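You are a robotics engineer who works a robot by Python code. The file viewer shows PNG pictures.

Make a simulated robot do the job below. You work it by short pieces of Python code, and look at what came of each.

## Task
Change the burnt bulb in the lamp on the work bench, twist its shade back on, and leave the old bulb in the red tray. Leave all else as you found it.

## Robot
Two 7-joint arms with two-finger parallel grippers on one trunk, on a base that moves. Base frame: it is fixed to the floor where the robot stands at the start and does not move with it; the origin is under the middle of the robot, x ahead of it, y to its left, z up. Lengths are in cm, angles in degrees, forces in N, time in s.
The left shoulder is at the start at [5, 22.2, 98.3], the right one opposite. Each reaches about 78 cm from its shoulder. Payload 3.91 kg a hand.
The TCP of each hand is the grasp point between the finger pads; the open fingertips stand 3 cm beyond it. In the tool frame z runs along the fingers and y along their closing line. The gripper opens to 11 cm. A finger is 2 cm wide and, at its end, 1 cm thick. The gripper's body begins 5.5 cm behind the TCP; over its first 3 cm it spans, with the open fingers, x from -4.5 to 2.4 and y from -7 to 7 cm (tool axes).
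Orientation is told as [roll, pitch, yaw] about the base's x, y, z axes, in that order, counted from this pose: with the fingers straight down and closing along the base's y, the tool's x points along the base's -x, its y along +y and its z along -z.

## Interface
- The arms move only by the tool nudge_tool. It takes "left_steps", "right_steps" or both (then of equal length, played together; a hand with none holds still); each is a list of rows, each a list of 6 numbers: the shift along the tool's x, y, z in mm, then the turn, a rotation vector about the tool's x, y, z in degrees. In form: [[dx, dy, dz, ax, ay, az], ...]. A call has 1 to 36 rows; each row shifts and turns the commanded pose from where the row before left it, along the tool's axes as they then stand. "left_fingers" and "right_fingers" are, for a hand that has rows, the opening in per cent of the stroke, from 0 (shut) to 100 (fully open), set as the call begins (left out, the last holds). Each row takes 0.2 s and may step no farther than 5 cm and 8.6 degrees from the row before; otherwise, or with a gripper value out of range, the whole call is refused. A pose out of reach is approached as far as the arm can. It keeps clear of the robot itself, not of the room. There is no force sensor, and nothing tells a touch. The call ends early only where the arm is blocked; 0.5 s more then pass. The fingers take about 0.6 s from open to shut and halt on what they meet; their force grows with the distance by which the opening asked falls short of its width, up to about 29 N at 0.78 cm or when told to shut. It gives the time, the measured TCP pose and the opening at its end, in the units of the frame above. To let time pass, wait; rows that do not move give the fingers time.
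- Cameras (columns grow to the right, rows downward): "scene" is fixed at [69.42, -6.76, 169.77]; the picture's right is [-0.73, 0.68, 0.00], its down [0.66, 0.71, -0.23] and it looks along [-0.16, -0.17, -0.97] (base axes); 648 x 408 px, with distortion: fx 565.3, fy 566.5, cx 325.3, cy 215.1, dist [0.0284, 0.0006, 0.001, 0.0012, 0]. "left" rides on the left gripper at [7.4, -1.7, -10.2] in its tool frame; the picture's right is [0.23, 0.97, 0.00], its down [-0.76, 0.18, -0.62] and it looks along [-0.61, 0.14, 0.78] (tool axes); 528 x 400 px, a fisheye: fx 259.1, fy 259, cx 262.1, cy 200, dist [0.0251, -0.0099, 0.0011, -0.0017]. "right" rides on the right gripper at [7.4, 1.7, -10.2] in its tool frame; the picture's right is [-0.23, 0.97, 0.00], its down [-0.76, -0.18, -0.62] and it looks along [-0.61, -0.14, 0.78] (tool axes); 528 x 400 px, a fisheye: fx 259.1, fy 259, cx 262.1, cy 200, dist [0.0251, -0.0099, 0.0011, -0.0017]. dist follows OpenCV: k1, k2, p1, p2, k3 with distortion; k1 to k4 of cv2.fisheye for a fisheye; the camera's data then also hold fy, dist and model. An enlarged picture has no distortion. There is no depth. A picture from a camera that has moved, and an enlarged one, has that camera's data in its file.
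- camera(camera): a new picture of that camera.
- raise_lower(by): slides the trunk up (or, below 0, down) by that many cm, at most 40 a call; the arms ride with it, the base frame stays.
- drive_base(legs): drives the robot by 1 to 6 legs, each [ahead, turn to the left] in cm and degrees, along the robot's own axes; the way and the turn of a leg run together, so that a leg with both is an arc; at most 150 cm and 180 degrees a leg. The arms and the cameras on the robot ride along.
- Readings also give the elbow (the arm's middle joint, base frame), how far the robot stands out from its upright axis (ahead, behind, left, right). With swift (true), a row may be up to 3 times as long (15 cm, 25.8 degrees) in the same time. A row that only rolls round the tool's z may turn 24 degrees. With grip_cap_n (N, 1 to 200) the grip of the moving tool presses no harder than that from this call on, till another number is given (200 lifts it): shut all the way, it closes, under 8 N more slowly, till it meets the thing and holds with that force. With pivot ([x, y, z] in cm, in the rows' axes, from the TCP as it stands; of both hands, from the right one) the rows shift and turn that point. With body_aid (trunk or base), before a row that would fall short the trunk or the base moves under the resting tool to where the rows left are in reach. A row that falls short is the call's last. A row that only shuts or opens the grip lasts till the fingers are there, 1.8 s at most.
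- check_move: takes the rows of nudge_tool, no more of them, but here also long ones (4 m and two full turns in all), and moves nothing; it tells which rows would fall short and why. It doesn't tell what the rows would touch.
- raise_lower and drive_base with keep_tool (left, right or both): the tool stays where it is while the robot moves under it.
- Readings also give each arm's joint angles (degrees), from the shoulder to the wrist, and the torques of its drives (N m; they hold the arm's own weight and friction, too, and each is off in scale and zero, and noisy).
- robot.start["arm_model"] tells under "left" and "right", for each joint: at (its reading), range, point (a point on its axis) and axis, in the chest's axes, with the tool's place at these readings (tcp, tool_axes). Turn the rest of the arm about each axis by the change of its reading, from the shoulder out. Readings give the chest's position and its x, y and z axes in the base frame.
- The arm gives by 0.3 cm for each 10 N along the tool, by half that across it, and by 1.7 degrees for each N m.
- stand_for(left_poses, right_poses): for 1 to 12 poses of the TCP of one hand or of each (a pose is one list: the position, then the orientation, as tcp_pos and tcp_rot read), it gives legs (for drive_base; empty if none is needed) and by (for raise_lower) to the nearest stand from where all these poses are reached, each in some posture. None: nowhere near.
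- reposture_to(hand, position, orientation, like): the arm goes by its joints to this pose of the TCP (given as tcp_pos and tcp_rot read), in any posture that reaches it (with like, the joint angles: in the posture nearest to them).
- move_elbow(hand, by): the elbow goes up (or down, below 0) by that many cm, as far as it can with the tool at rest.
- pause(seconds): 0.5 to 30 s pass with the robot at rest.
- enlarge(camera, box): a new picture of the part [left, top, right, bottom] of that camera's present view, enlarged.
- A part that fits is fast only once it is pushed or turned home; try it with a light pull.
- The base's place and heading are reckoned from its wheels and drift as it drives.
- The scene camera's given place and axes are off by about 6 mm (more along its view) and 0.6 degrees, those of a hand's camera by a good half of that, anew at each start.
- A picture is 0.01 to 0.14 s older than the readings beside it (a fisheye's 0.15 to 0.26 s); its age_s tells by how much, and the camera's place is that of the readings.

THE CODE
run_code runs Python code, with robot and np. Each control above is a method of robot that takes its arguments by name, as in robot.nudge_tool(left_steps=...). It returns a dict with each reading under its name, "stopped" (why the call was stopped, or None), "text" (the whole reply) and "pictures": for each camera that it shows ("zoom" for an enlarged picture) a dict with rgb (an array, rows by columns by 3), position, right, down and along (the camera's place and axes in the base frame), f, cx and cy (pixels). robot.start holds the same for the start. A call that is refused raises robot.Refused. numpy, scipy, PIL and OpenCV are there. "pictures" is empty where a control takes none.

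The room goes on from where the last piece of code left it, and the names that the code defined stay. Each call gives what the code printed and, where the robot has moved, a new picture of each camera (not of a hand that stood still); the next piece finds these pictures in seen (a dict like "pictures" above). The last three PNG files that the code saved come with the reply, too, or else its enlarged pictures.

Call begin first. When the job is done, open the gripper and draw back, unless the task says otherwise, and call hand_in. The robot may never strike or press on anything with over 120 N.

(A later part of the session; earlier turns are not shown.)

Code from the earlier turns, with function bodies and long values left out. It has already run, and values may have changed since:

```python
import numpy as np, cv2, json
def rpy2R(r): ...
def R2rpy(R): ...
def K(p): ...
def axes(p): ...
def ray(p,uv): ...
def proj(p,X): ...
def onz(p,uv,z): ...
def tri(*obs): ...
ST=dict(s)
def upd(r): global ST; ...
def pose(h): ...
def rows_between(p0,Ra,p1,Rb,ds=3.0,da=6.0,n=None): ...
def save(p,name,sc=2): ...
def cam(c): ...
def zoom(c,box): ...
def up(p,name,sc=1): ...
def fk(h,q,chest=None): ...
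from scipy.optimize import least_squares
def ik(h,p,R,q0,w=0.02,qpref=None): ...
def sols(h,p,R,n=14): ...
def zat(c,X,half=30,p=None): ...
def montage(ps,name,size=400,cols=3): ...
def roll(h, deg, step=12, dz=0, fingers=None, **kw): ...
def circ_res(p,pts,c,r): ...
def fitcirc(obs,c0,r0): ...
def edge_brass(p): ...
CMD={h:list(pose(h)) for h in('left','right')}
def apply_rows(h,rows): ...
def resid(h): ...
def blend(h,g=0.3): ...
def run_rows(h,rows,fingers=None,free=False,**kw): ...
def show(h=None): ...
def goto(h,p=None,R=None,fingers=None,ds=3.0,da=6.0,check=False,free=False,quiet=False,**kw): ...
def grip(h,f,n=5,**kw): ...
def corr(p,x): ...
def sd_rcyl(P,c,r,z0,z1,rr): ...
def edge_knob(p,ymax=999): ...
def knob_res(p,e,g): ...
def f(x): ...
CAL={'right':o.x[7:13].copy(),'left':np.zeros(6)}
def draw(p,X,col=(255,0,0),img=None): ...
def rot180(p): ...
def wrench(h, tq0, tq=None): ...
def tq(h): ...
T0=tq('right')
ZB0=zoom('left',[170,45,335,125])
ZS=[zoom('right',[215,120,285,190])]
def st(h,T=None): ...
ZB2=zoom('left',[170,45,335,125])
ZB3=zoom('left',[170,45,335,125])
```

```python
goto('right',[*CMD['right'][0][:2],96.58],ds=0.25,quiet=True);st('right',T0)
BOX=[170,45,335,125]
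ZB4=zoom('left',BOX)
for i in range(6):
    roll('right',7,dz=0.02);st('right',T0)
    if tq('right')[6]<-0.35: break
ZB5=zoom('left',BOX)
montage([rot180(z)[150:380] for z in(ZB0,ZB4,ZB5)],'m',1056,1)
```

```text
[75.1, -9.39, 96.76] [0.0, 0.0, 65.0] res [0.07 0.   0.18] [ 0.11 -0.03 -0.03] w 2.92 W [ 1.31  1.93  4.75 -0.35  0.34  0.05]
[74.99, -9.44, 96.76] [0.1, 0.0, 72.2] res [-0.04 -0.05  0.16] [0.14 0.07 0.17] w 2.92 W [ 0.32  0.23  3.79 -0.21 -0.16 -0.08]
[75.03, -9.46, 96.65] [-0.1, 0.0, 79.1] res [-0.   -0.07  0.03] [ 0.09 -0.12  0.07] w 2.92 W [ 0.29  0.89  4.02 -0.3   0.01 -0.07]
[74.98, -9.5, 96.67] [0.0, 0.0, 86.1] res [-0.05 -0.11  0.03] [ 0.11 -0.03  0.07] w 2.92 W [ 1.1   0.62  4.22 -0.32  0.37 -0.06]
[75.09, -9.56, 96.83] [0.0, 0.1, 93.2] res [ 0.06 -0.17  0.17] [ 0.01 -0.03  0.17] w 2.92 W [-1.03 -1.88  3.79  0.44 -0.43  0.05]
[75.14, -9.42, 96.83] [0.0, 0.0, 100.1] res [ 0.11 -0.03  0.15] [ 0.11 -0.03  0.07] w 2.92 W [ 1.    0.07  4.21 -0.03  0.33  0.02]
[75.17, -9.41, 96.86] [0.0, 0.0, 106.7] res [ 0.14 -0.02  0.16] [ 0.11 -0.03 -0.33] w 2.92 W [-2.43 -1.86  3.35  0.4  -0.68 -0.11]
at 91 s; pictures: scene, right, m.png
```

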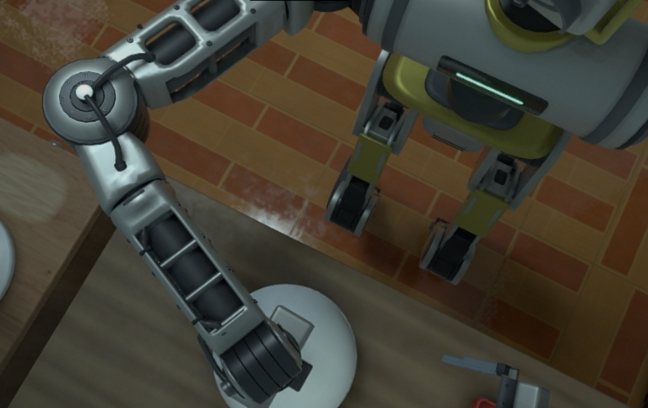

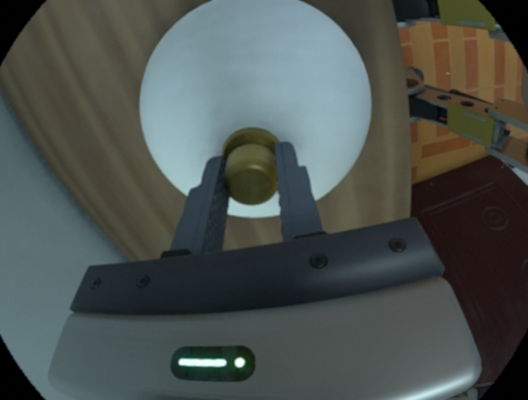

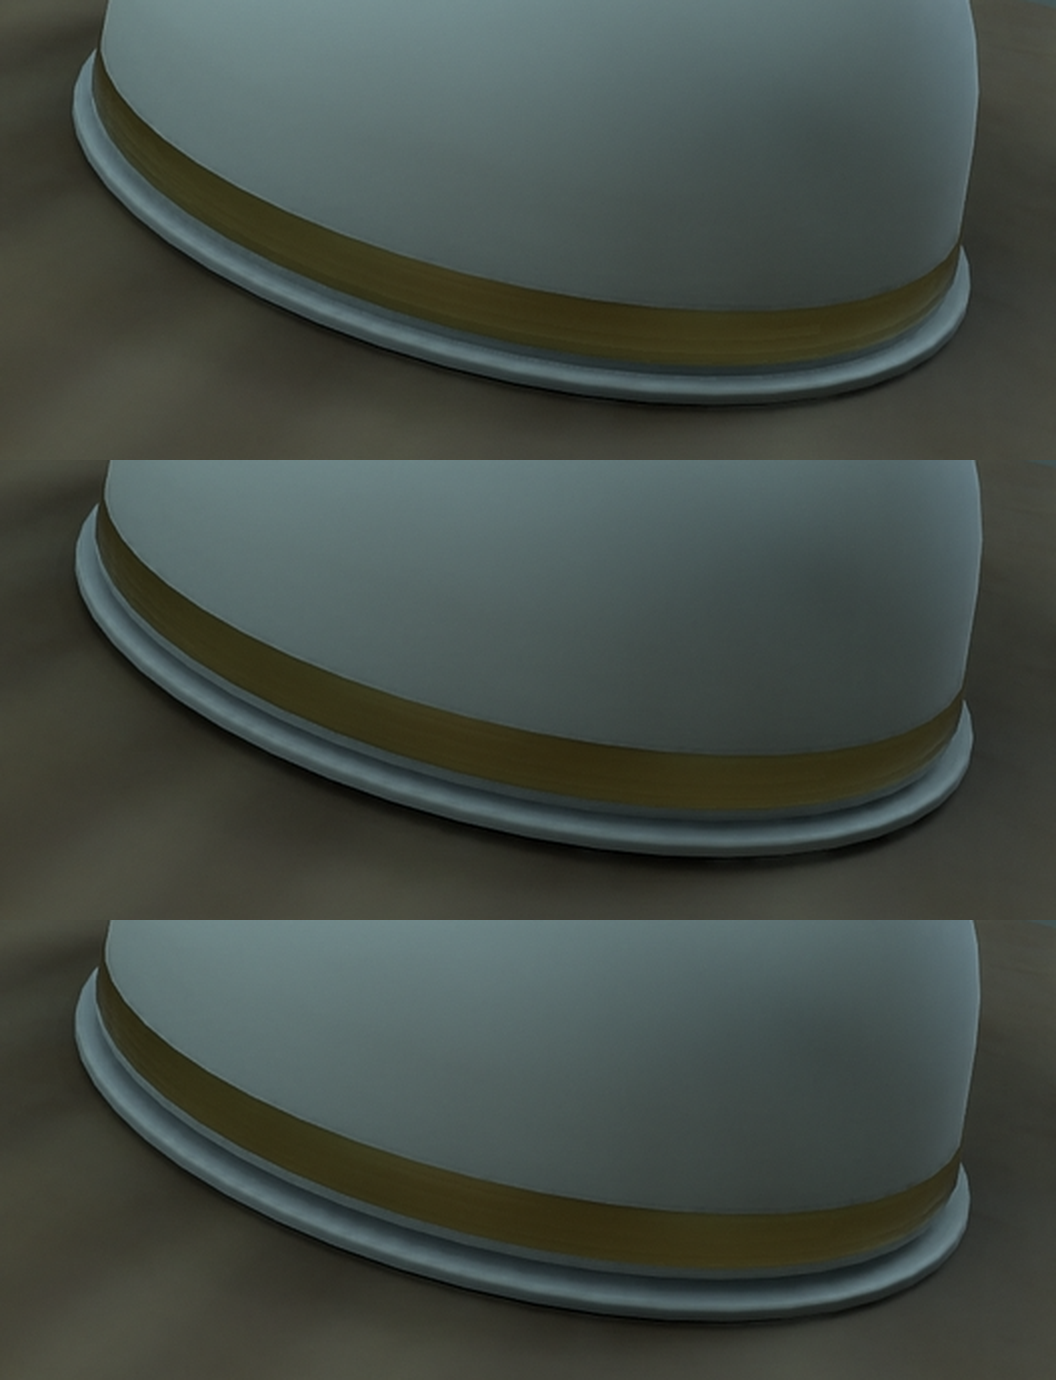

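```python
for i in range(4):
    goto('right',CMD['right'][0]+[0,0,-0.08],quiet=True);st('right',T0)
    if wrench('right',T0)[2]<-1: break
robot.pause(seconds=1)
grip('right',0,1);st('right',T0)
ZB6=zoom('left',BOX)
G=[zoom('left',[200,48,250,98]),zoom('left',[250,50,300,100]),zoom('left',[290,65,340,115])]
montage([rot180(z) for z in G[::-1]],'m',528,3)
montage([rot180(z)[150:380] for z in(ZB0,ZB6)],'m2',1056,1)
```

```text
[75.16, -9.41, 96.85] [0.0, 0.0, 106.7] res [ 0.13 -0.02  0.23] [ 0.11 -0.03 -0.33] w 2.92 W [1.24 0.21 2.12 0.1  0.19 0.11]
[75.16, -9.41, 96.85] [0.0, 0.0, 106.7] res [ 0.13 -0.02  0.31] [ 0.11 -0.03 -0.33] w 2.92 W [ 1.73  2.14  0.24 -0.33  0.19  0.06]
[75.16, -9.41, 96.85] [0.0, 0.0, 106.6] res [ 0.13 -0.02  0.39] [ 0.11 -0.03 -0.43] w 2.92 W [-0.89 -1.12  0.71  0.29 -0.23  0.  ]
[75.16, -9.41, 96.85] [0.0, 0.0, 106.6] res [ 0.13 -0.02  0.47] [ 0.11 -0.03 -0.43] w 2.92 W [-6.29 -4.45 -2.6   0.99 -0.83 -0.05]
right [75.16, -9.41, 96.85] [0.0, 0.0, 106.6] w 2.92 res [ 0.13 -0.02  0.47] [ 0.11 -0.03 -0.43] 
    q [95.0, 25.7, -98.2, 91.8, 94.3, -83.9, -21.4] tq [7.72, -0.71, 3.08, 1.52, 0.5, 0.07, 0.02]
[75.16, -9.41, 96.85] [0.0, 0.0, 106.6] res [ 0.13 -0.02  0.47] [ 0.11 -0.03 -0.43] w 2.92 W [-4.71 -1.75 -2.22  0.45 -0.47 -0.03]
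at 93 s; pictures: scene, m.png, m2.png
```

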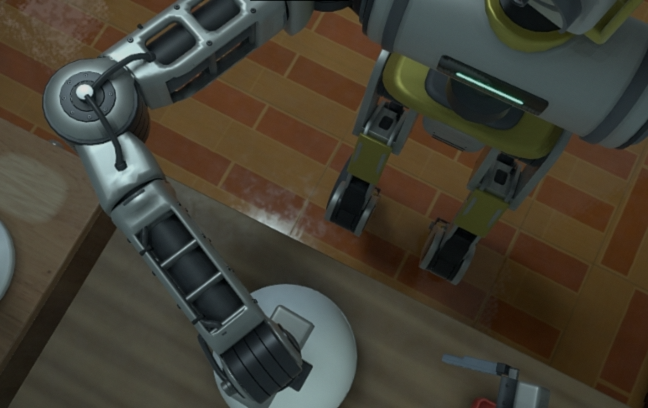

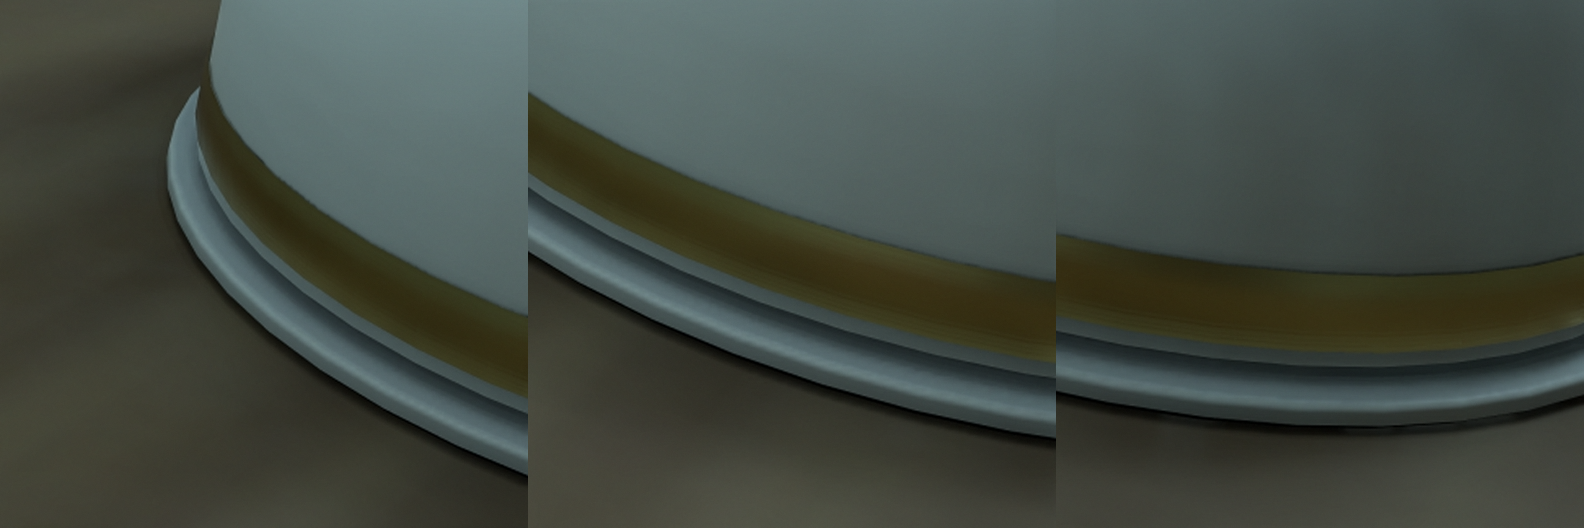

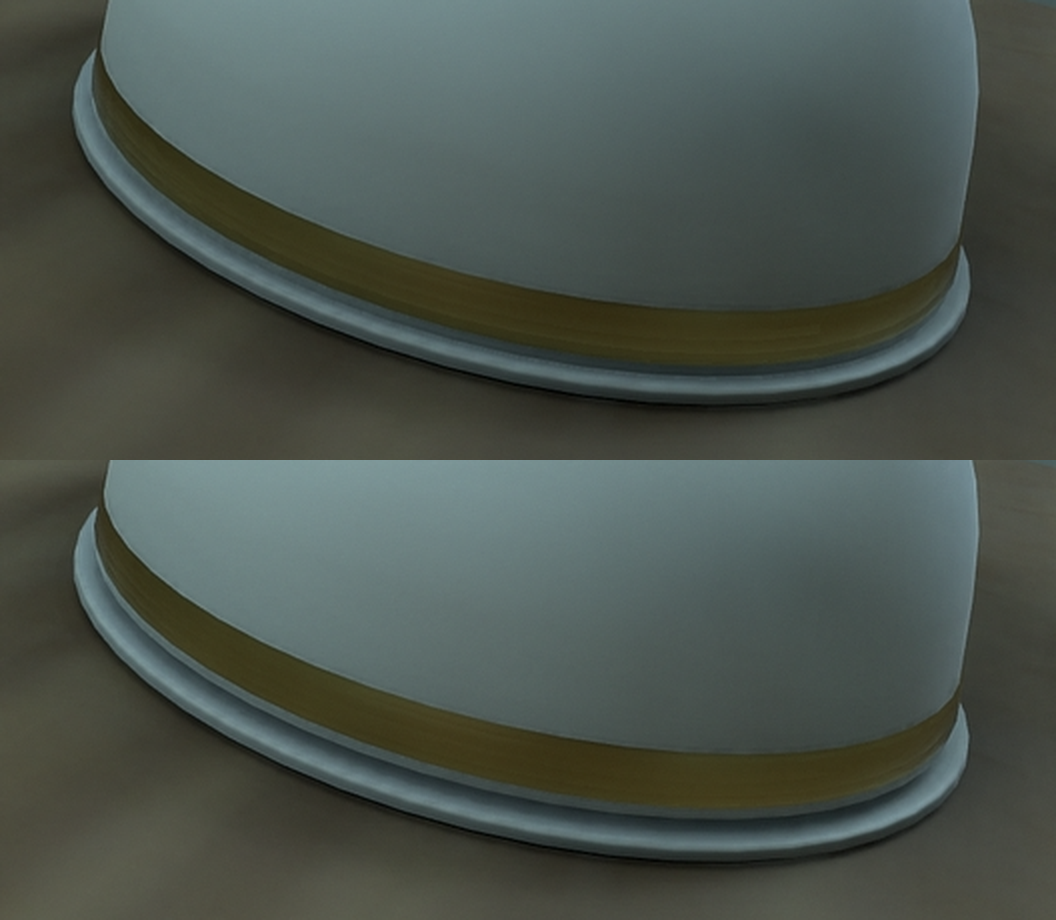

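```python
goto('right',[75.08,-9.40,96.55],quiet=True);st('right',T0)
LOG=[]
for i in range(9):
    roll('right',10,dz=0.04);st('right',T0);LOG.append((ST['right_tcp_rot'][2],ST['right_tcp_pos'][2]))
    if tq('right')[6]<-0.35: break
ZB7=zoom('left',BOX)
montage([rot180(z)[150:380] for z in(ZB6,ZB7)],'m2',1056,1)
```

```text
[75.16, -9.41, 96.85] [0.0, 0.0, 106.6] res [ 0.08 -0.01  0.3 ] [ 0.11 -0.03 -0.43] w 2.92 W [ 0.85  1.82  0.11 -0.44  0.3   0.1 ]
[75.15, -9.42, 96.88] [0.0, 0.0, 117.2] res [ 0.07 -0.02  0.29] [ 0.11 -0.03  0.17] w 2.92 W [-2.66 -1.8   0.22  0.02 -0.14  0.09]
[74.94, -9.57, 96.86] [-0.1, 0.0, 126.7] res [-0.14 -0.17  0.23] [ 0.17 -0.11 -0.33] w 2.92 W [-3.32 -4.53  1.69  0.8  -0.65  0.04]
[75.05, -9.54, 96.91] [0.0, -0.2, 137.2] res [-0.03 -0.14  0.24] [0.24 0.12 0.17] w 2.92 W [-4.2  -5.93  1.7   0.79 -0.56  0.04]
[75.04, -9.63, 96.98] [-0.2, -0.3, 147.2] res [-0.04 -0.23  0.27] [0.44 0.12 0.17] w 2.92 W [-1.11 -2.27  1.32  0.51 -0.12 -0.01]
[75.01, -9.58, 96.98] [-0.2, 0.0, 156.9] res [-0.07 -0.18  0.23] [ 0.29 -0.1  -0.13] w 2.92 W [-0.48 -1.76  1.33  0.43 -0.02  0.06]
[75.07, -9.47, 97.03] [-0.2, -0.1, 166.9] res [-0.01 -0.07  0.24] [ 0.32  0.03 -0.13] w 2.92 W [-0.74 -1.31  1.41  0.21 -0.16  0.02]
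[74.96, -9.5, 97.14] [-0.3, -0.1, 176.7] res [-0.12 -0.1   0.31] [ 0.41  0.06 -0.33] w 2.92 W [-0.51  0.29 -1.14 -0.03 -0.17 -0.06]
[74.97, -9.53, 96.97] [-0.2, -0.3, -173.0] res [-0.11 -0.13  0.1 ] [ 0.27  0.3  -0.03] w 2.92 W [ 0.31  0.08  1.76 -0.05  0.1   0.04]
[75.04, -9.55, 97.17] [-0.1, -0.3, -162.8] res [-0.04 -0.15  0.26] [0.11 0.29 0.17] w 2.92 W [ 0.11  0.53  1.33 -0.13 -0.04  0.03]
at 101 s; pictures: scene, right, m2.png
```

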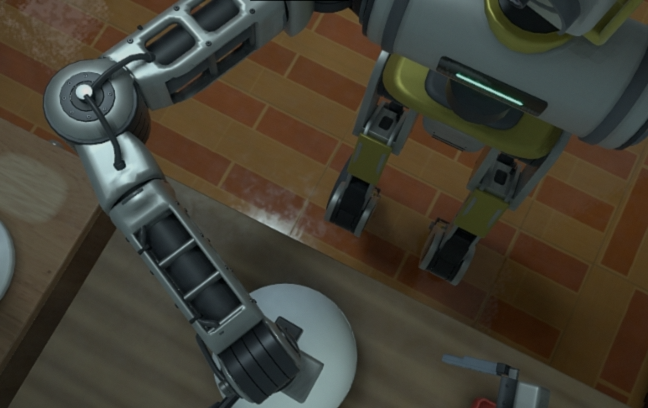

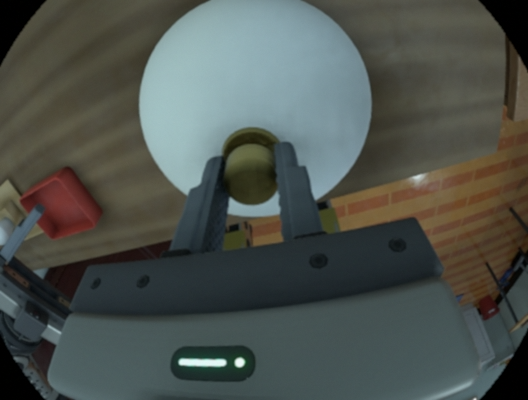

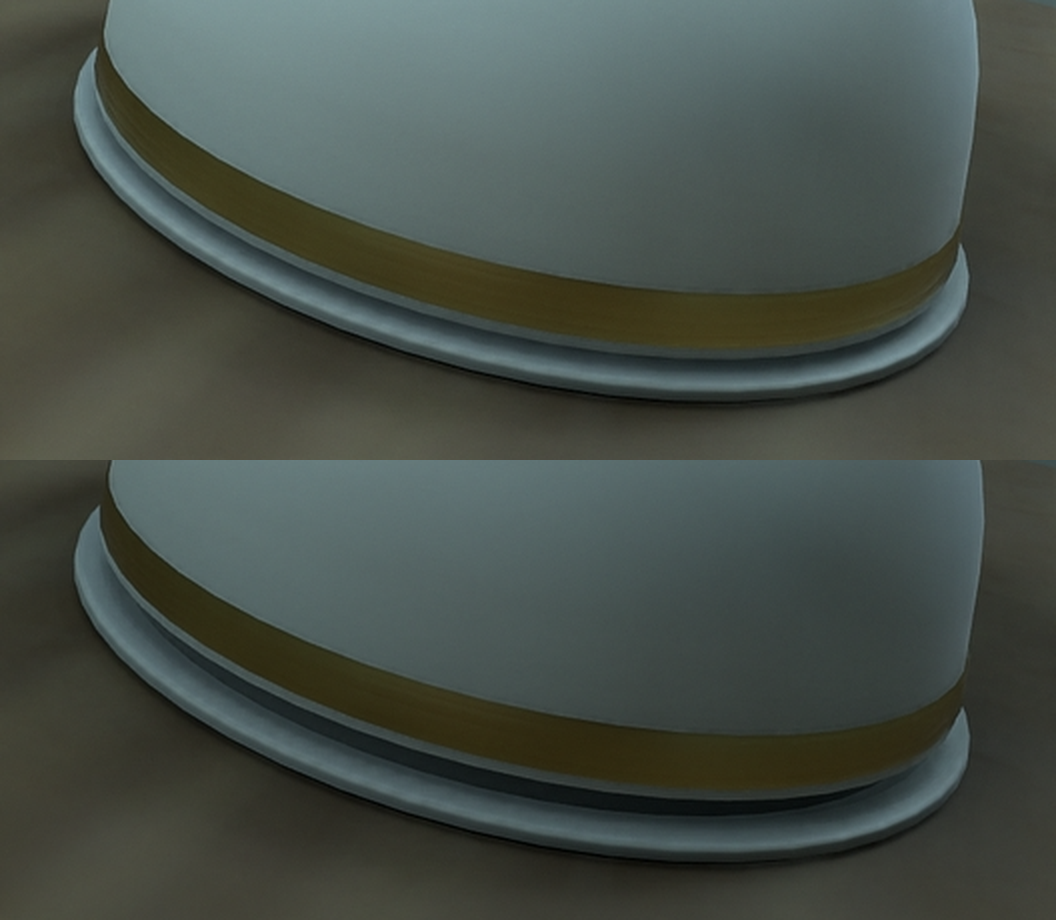

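```python
Zs=[]
for i in range(3):
    goto('right',CMD['right'][0]+[0,0,0.25],quiet=True);st('right',T0);Zs.append(zoom('left',BOX))
montage([rot180(z)[150:380] for z in Zs],'m2',1056,1)
```

```text
[74.96, -9.53, 97.38] [-0.1, -0.3, -162.9] res [-0.12 -0.13  0.22] [0.11 0.29 0.07] w 2.92 W [-2.2  -2.92  2.05  0.53 -0.4  -0.03]
[75.04, -9.46, 97.63] [-0.1, -0.3, -162.9] res [-0.04 -0.06  0.22] [0.11 0.29 0.07] w 2.92 W [ 0.54  0.23  0.51  0.04 -0.02  0.03]
[75.04, -9.54, 97.83] [-0.1, -0.3, -162.9] res [-0.04 -0.14  0.17] [0.11 0.29 0.07] w 2.92 W [-1.   -1.74  2.08  0.27 -0.13  0.03]
at 102 s; pictures: scene, right, m2.png
```

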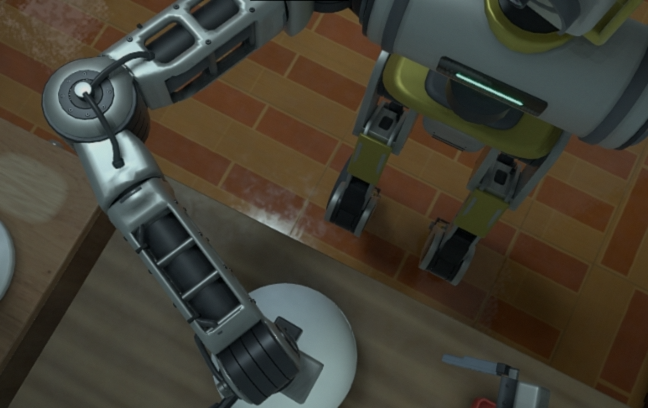

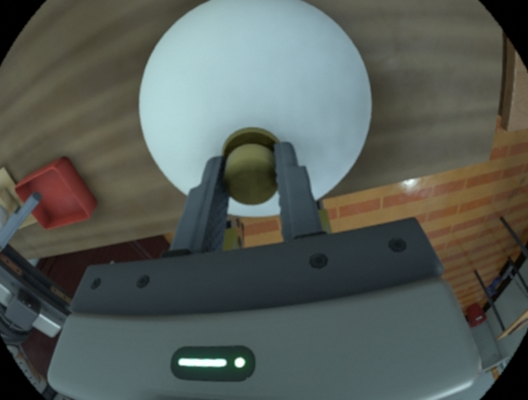

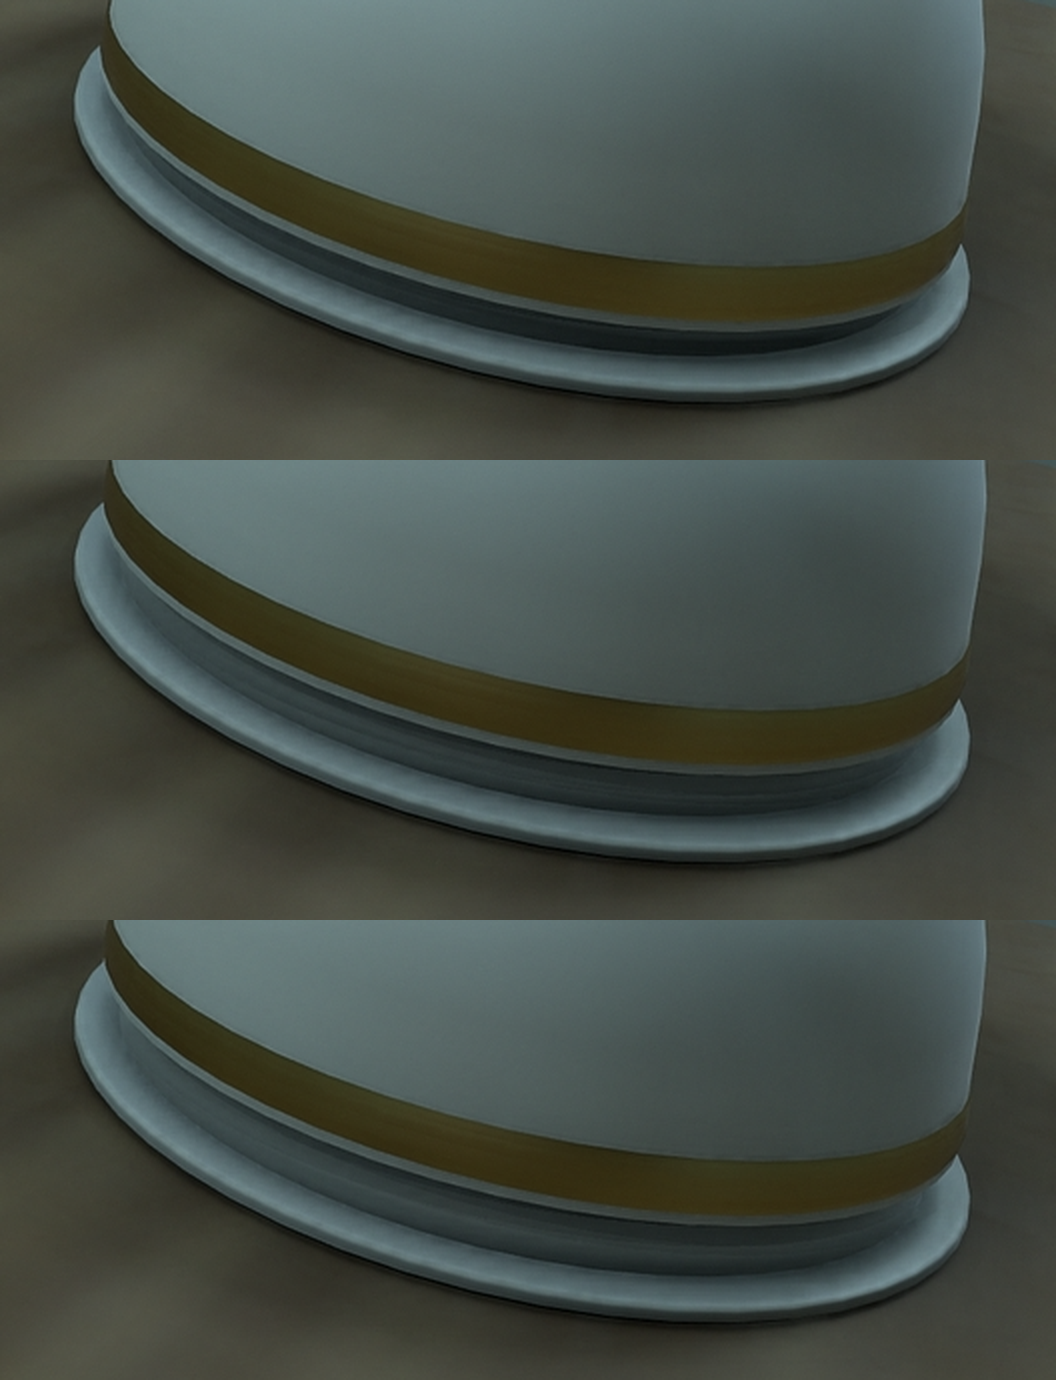

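```python
SHADE_OFF=[np.array(ST['right_tcp_pos']),CMD['right'][0].copy(),CMD['right'][1].copy()]
goto('right',CMD['right'][0]+[0,0,1.5],ds=0.5,quiet=True);st('right',T0)
Za=zoom('left',BOX)
goto('right',CMD['right'][0]+[0,0,4],ds=1,quiet=True);st('right',T0)
Zb=zoom('left',BOX)
goto('right',CMD['right'][0]+[0,0,8],ds=1.5,quiet=True);show('right')
Zc=zoom('left',[170,45,335,210])
montage([rot180(z) for z in (Za,Zb,Zc)],'m',528,3)
```

```text
[75.1, -9.51, 99.23] [-0.2, -0.3, -162.9] res [ 0.02 -0.11  0.07] [0.21 0.32 0.07] w 2.92 W [ 0.13 -1.18  1.6   0.17  0.03  0.03]
[75.12, -9.51, 103.22] [-0.1, -0.3, -162.9] res [ 0.04 -0.11  0.06] [0.11 0.29 0.07] w 2.92 W [ 0.48  1.06  0.56 -0.11  0.05  0.02]
right [74.99, -9.5, 111.38] [-0.2, -0.4, -162.8] w 2.92 res [-0.09 -0.1   0.22] [0.18 0.42 0.17] 
    q [107.2, 23.7, -87.7, 84.9, 105.4, -100.4, -114.5] tq [9.51, -0.04, 3.95, -0.5, 0.0, -0.02, 0.04]
at 106 s; pictures: scene, right, m.png
```

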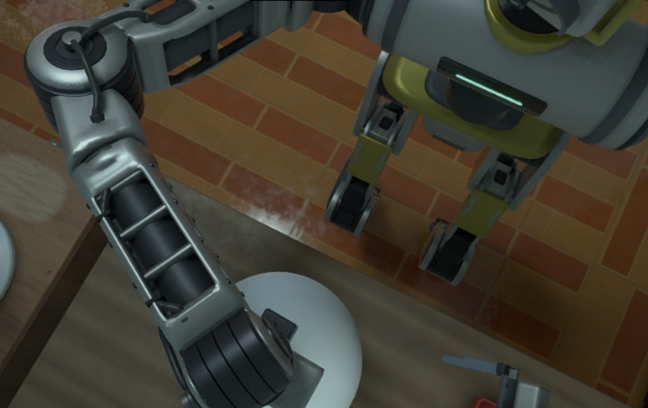

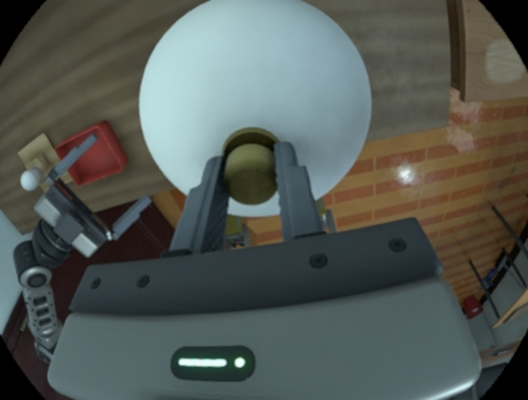

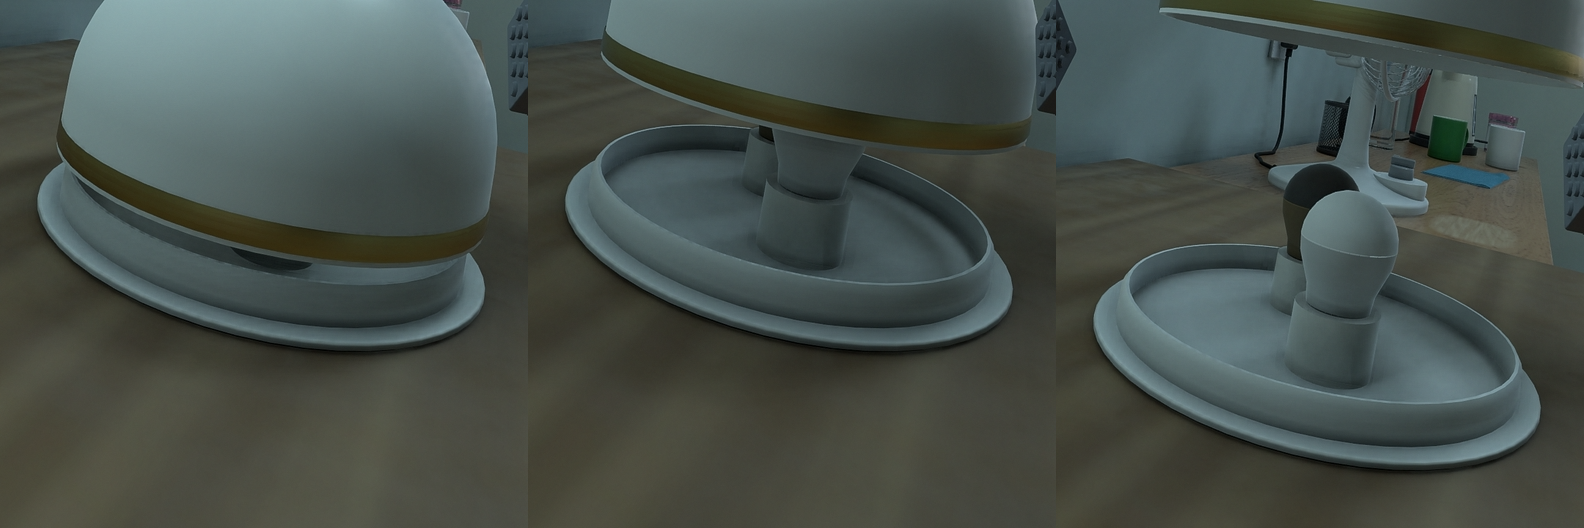

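```python
PARK=np.array([90.4,-27.6])
goto('right',[*PARK,108],check=True)
goto('right',[*PARK,111],ds=2)
goto('right',[*PARK,98],ds=1.5)
pl=cam('left');Z=zat('left',[*PARK,82],70,pl);montage([rot180(Z)],'m',528)
```

```text
every row is in reach
right [90.34, -27.61, 111.03] [0.0, 0.2, -162.8] w 2.92 res [-0.06 -0.01  0.03] [ 0.16 -0.22  0.17] 
    q [106.5, 40.2, -92.0, 63.4, 97.4, -103.1, -153.6] tq [10.01, -1.26, 3.35, 0.58, 0.01, 0.04, 0.05]
right [90.38, -27.73, 97.93] [0.0, 0.2, -162.8] w 2.92 res [-0.02 -0.13 -0.07] [ 0.16 -0.22  0.17] 
    q [93.7, 43.8, -94.9, 70.3, 93.3, -88.5, -151.1] tq [10.31, -0.7, 3.87, 0.28, 0.07, -0.06, -0.06]
at 111 s; pictures: scene, right, m.png
```

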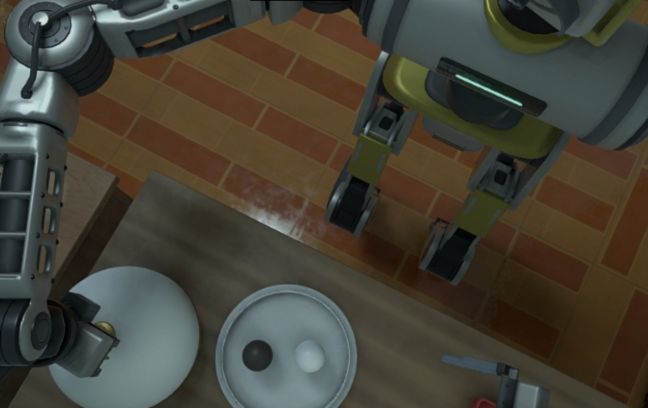

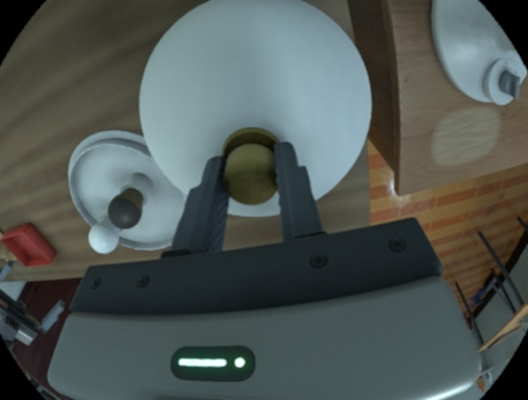

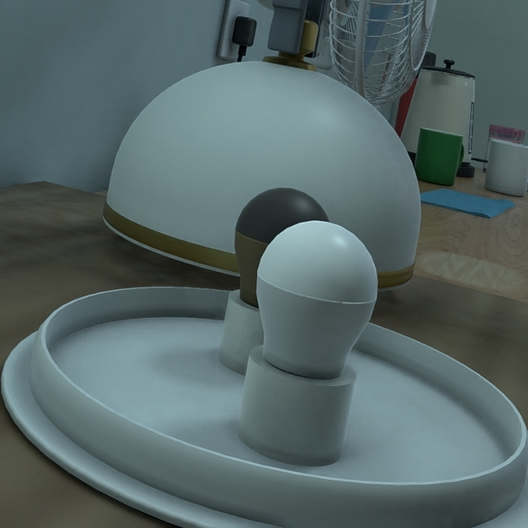

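```python
T1=tq('right')
goto('right',[*PARK,96.6],ds=0.5,quiet=True);st('right',T1)
for i in range(8):
    goto('right',CMD['right'][0]+[0,0,-0.15],quiet=True);st('right',T1)
    if wrench('right',T1)[2]<-3.0: break
```

```text
[90.43, -27.61, 96.55] [0.0, 0.2, -162.8] res [ 0.03 -0.01 -0.05] [ 0.16 -0.22  0.17] w 2.92 W [-0.73 -0.22 -1.06  0.11 -0.29  0.01]
[90.42, -27.66, 96.41] [0.0, 0.2, -162.8] res [ 0.02 -0.06 -0.04] [ 0.16 -0.22  0.17] w 2.92 W [-0.77 -0.69 -0.95  0.2  -0.21  0.01]
[90.47, -27.64, 96.22] [0.0, 0.2, -162.8] res [ 0.07 -0.04 -0.08] [ 0.16 -0.22  0.17] w 2.92 W [-1.66 -0.58 -0.96  0.15 -0.46 -0.03]
[90.41, -27.65, 96.17] [-0.1, 0.1, -162.8] res [ 0.01 -0.05  0.02] [ 0.23 -0.09  0.17] w 2.92 W [-2.51 -0.55 -2.25  0.11 -0.45 -0.01]
[90.38, -27.69, 96.13] [-0.1, 0.0, -162.9] res [-0.02 -0.09  0.13] [0.2  0.   0.07] w 2.92 W [-0.31 -0.92 -3.69  0.31 -0.11  0.07]
at 115 s; pictures: scene, right
```

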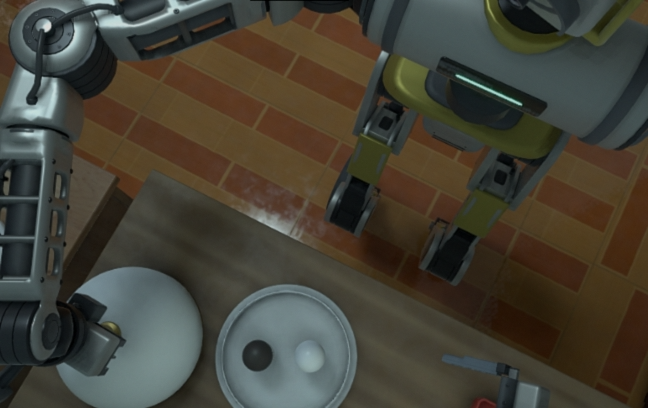

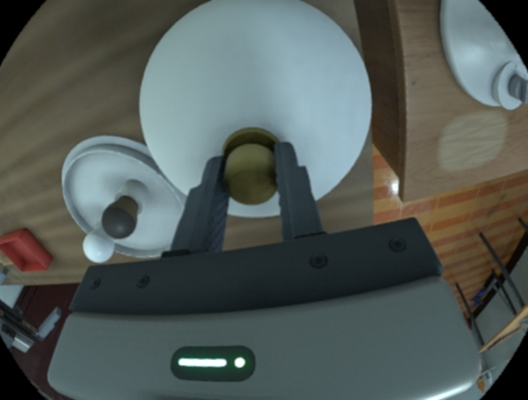

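```python
PARKPOSE=[np.array(ST['right_tcp_pos']),CMD['right'][1].copy()]
grip('right',60,5)
goto('right',[*PARK,105],ds=1.5,free=True)
roll('right',-177,step=15,free=True);show('right')
goto('right',[78,-14,104],[0,0,20],fingers=100,free=True)
robot.pause(seconds=0.5)
SC1=cam('scene')
print(onz(SC1,[(257.5,355),(310,356)],86))
VR=[]
def cz(c,X,half):
    p=corr(cam(c),CAL[c]); return zat(c,X,half,p)
VR.append(cz('right',[75,-9.3,84],70))
montage(VR,'m',528)
```

```text
right [90.29, -27.66, 96.0] [-0.1, 0.0, -162.9] w 6.59 res [-0.11 -0.06  0.  ] [0.2  0.   0.07] 
    q [91.5, 43.8, -95.1, 70.4, 92.4, -86.5, -151.0] tq [9.46, 0.2, 3.42, 0.7, 0.05, 0.0, -0.02]
right [90.35, -27.68, 104.92] [-0.2, 0.1, -162.8] w 6.59 res [-0.04 -0.06 -0.06] [ 0.23 -0.04  0.12] 
    q [99.8, 42.7, -92.3, 68.3, 95.1, -96.7, -151.7] tq [9.42, -1.27, 3.36, 0.2, 0.08, -0.05, -0.07]
right [90.27, -27.62, 104.92] [0.2, -0.1, 19.8] w 6.59 res [-0.08  0.   -0.04] [ 0.16 -0.02 -0.2 ] 
    q [103.0, 42.4, -97.7, 68.0, 98.5, -94.5, 25.2] tq [9.62, -1.11, 3.41, 0.29, 0.08, -0.04, -0.07]
right [78.14, -14.11, 103.93] [0.2, -0.1, 19.8] w 10.96 res [ 0.1  -0.08 -0.05] [ 0.16 -0.02 -0.14] 
    q [104.6, 32.8, -97.7, 91.0, 102.2, -90.0, 57.2] tq [8.42, 0.09, 3.78, -0.64, 0.14, 0.02, -0.08]
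[[ 77.08 -12.82  86.  ]
 [ 71.66  -7.58  86.  ]]
at 123 s; pictures: scene, right, m.png
```

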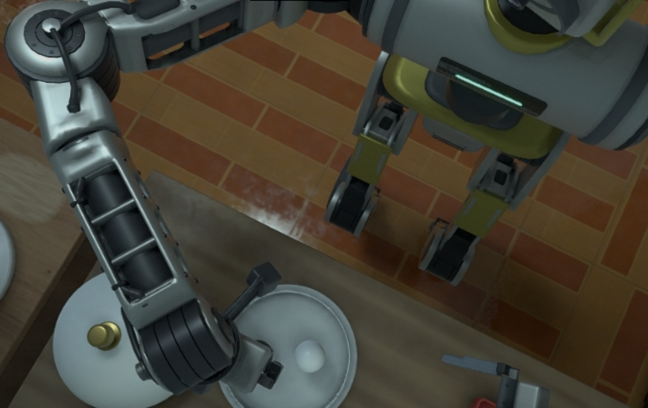

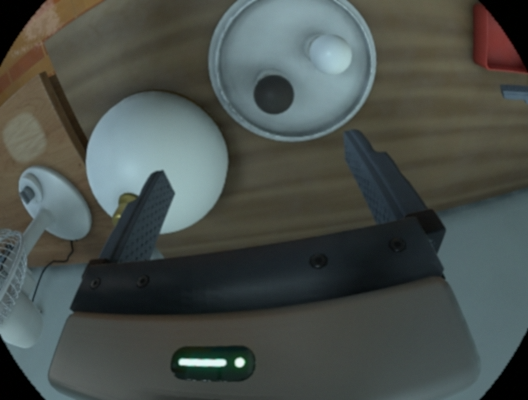

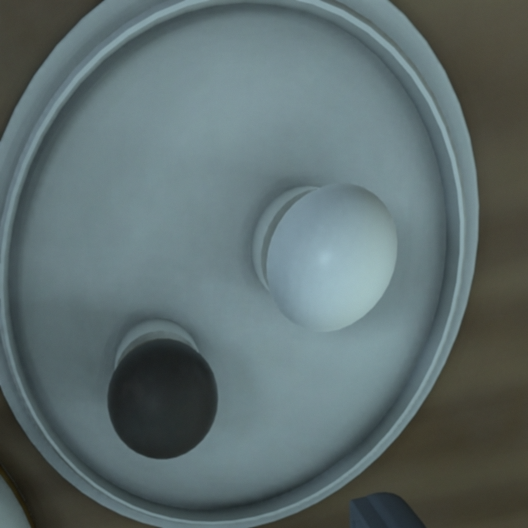

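```python
OB=np.array([77.9,-12.1,86.0])
VR=[cz('right',OB,32)]
for p,o in [([77.9,-12.1,98],[0,0,20]),([77.9,-12.1,98],[0,0,110]),([73,-16,97],[0,-25,45])]:
    goto('right',p,o,free=True,quiet=True);robot.pause(seconds=0.5);VR.append(cz('right',OB,42))
# right hand to a side-viewing place at the front right
goto('right',[70,-30,104],[0,-20,60],free=True)
montage(VR,'m',396,4)
```

```text
right [70.04, -29.96, 103.89] [0.1, -20.3, 60.2] w 10.96 res [ 0.03  0.03 -0.08] [ 0.21 -0.05  0.16] 
    q [101.1, 82.4, -88.9, 134.5, 95.4, -77.8, 12.4] tq [3.85, -1.58, 3.03, -0.4, -0.02, 0.17, 0.06]
at 133 s; pictures: scene, right, m.png
```

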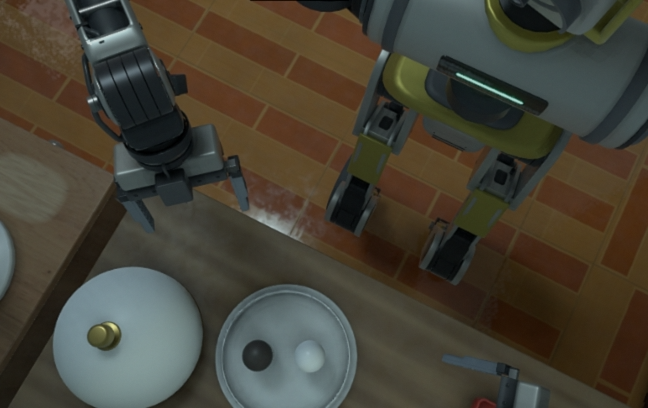

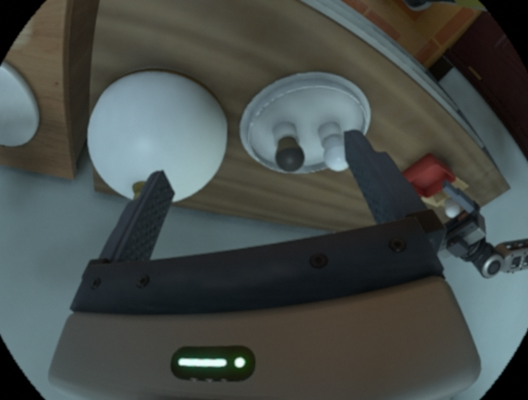

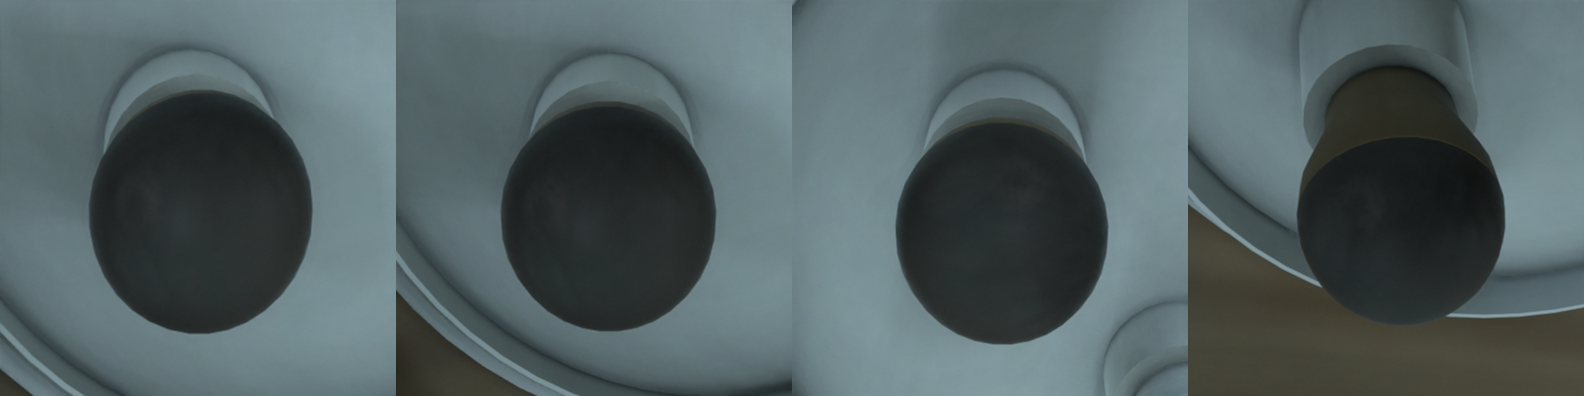

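```python
def edge_dark(p,X,thr=85):
    im=cv2.GaussianBlur(p['rgb'],(3,3),0)[...,2].astype(float);m=(im<thr).astype(np.uint8)
    n,lab,stt,ce=cv2.connectedComponentsWithStats(m);u=proj(p,X).astype(int)
    cs,_=cv2.findContours((lab==lab[u[1],u[0]]).astype(np.uint8),cv2.RETR_EXTERNAL,cv2.CHAIN_APPROX_NONE)
    return max(cs,key=cv2.contourArea)[:,0,:]
def sph_res(p,e,c,r):
    d=ray(p,e);v=c-p['position'];return np.linalg.norm(np.cross(d,v),axis=1)-r
def upper(p,e,c,lim=-0.15):
    d=ray(p,e);t=(c-p['position'])@d.T;P=p['position']+d*t[:,None]
    k=(P[:,2]-c[2]>lim)&(np.abs(sph_res(p,e,c,2.25))<0.9);return e[k]
ER=[upper(corr(p,CAL['right']),edge_dark(p,OB),OB)[::10] for p in VR[:3]]
def f(x): return np.concatenate([sph_res(corr(p,CAL['right']),e,x[:3],x[3]) for p,e in zip(VR,ER)])
o=least_squares(f,np.r_[OB,2.25],loss='soft_l1',f_scale=0.05);print(o.x,np.std(o.fun))
OB=o.x[:3].copy();BR=o.x[3]
goto('left',[66,4,102],[0,-10,-20],free=True)
goto('left',[*OB[:2],98],[0,0,0],check=True)
goto('left',[*OB[:2],98],[0,0,0],free=True)
robot.pause(seconds=0.5)
VL=[cz('left',OB,44)]
FT=[zoom('left',[130,110,200,180]),zoom('left',[320,150,390,220])]
montage(VL+FT,'m',528)
```

```text
[ 77.74 -11.99  86.72   2.14] 0.06656297220746599
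left [65.81, 3.96, 102.04] [0.1, -10.2, -20.0] w 11.0 res [-0.13 -0.03  0.03] [ 0.02 -0.16  0.01] 
    q [97.2, 34.0, -90.5, 109.9, 90.7, -83.1, 36.5] tq [11.92, -2.74, 7.99, -0.54, -0.14, 0.12, -0.01]
every row is in reach
left [77.52, -11.97, 98.01] [0.0, 0.1, 0.2] w 11.0 res [-0.15  0.02  0.01] [-0.    0.07  0.14] 
    q [92.7, -12.6, -93.9, 52.1, 94.9, -88.2, 45.1] tq [14.84, -2.23, 6.34, -0.16, -0.08, 0.15, -0.06]
at 138 s; pictures: scene, left, m.png
```

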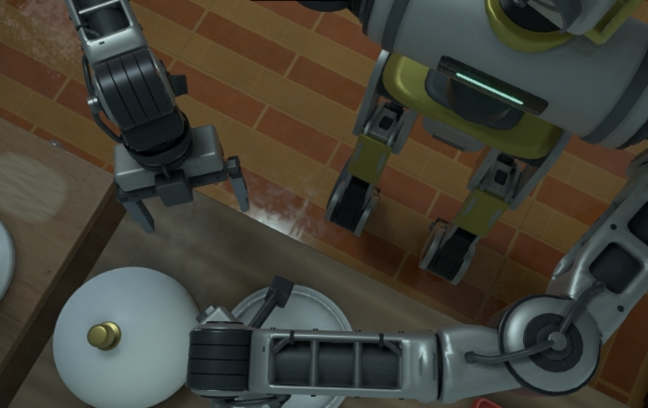

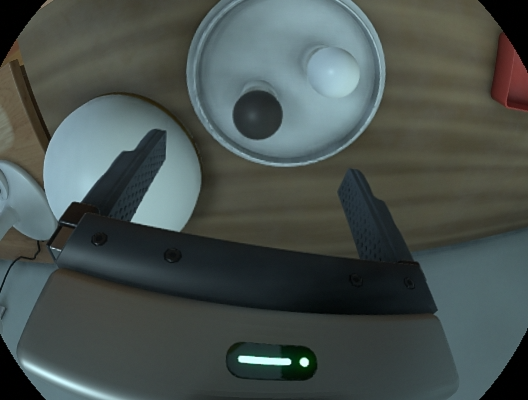

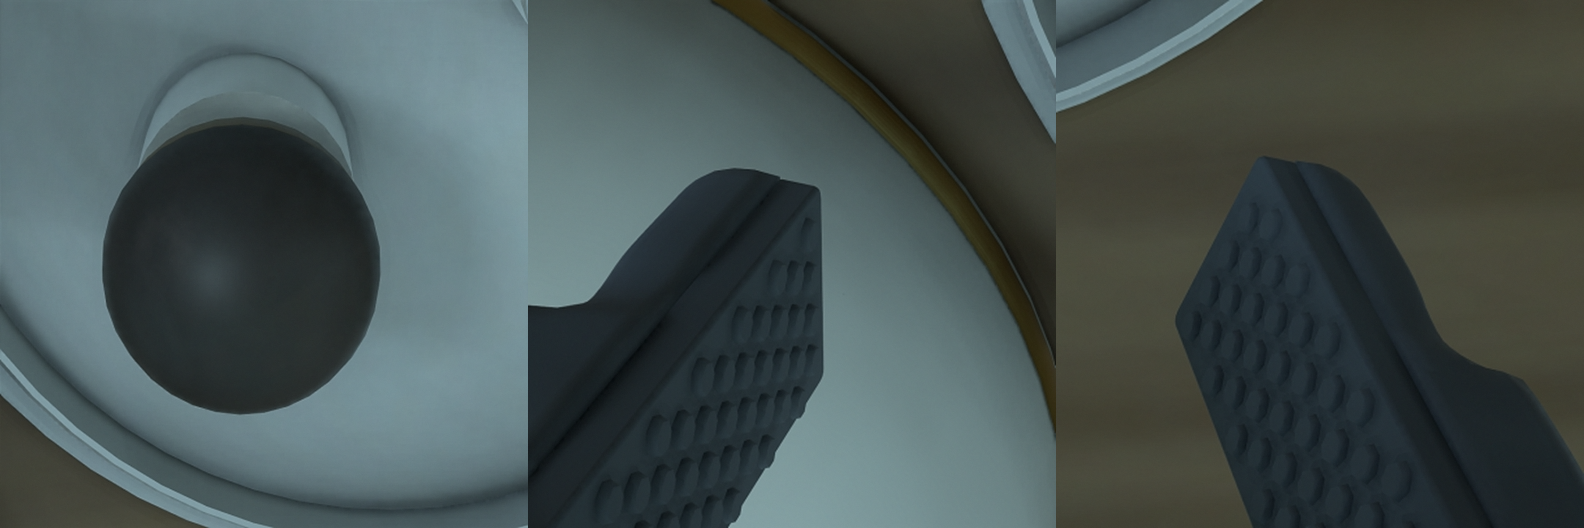

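```python
FTP=pose('left')
for p,o_ in [([*OB[:2],96],[0,0,90]),([*OB[:2],96],[0,0,0]),([*OB[:2],96],[0,0,-90]),([*OB[:2],96],[0,0,-170]),([*OB[:2],96],[0,0,-90]),([75,-9,95],[0,-12,-30])]:
    goto('left',p,o_,free=True,quiet=True,da=8);robot.pause(seconds=0.5);VL.append(cz('left',OB,48))
show('left')
EL=[upper(p,edge_dark(p,OB),OB)[::10] for p in VL]
ftw=[FTP[0]+FTP[1]@np.array(v) for v in [(0.97,-5.5,2.95),(-0.97,-5.5,2.95),(0.97,5.5,2.95),(-0.97,5.5,2.95)]]
ftu=[(0,(292,187)),(0,(295,377)),(1,(207,156)),(1,(119,320))]
def f(x):
    r=[sph_res(corr(p,x[4:10]),e,x[:3],x[3])/0.05/np.sqrt(len(e)/3) for p,e in zip(VL,EL)]
    r+=[sph_res(corr(p,CAL['right']),e,x[:3],x[3])/0.08/np.sqrt(len(e)/3) for p,e in zip(VR,ER)]
    r+=[(proj(corr(FT[i],x[4:10]),X)-u)/12 for X,(i,u) in zip(ftw,ftu)]
    return np.r_[np.concatenate(r),x[4:7]/0.35,x[7:10]/0.35]
o=least_squares(f,np.r_[OB,BR,np.zeros(6)],loss='soft_l1',x_scale=0.1);print(o.x,o.cost);print('sd',np.sqrt(np.diag(np.linalg.inv(o.jac.T@o.jac))))
CAL['left']=o.x[4:10].copy();OB=o.x[:3].copy();BR=o.x[3]
print([round(float(np.sqrt(np.mean(sph_res(corr(p,CAL['left']),e,OB,BR)**2))),3) for p,e in zip(VL,EL)])
print([ (proj(corr(FT[i],CAL['left']),X)-u).round(0) for X,(i,u) in zip(ftw,ftu)])
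montage(VL[1:],'m',396,3)
```

```text
left [74.98, -8.83, 94.9] [-0.1, -12.0, -30.0] w 11.0 res [-0.01  0.12 -0.07] [-0.06  0.03 -0.01] 
    q [84.2, 4.9, -88.7, 80.4, 79.1, -79.0, 26.2] tq [14.21, -2.87, 8.57, 0.8, -0.05, 0.25, -0.1]
[ 77.75 -12.08  86.94   2.13  -0.2    0.06   0.48   0.13   0.05   0.24] 111.26391118837253
sd [0.02 0.02 0.13 0.03 0.35 0.32 0.46 0.12 0.12 0.17]
[0.072, 0.041, 0.022, 0.166, 0.042, 0.123, 0.517]
[array([-2., -4.]), array([-1.,  4.]), array([35., -7.]), array([31.,  1.])]
at 156 s; pictures: scene, left, m.png
```

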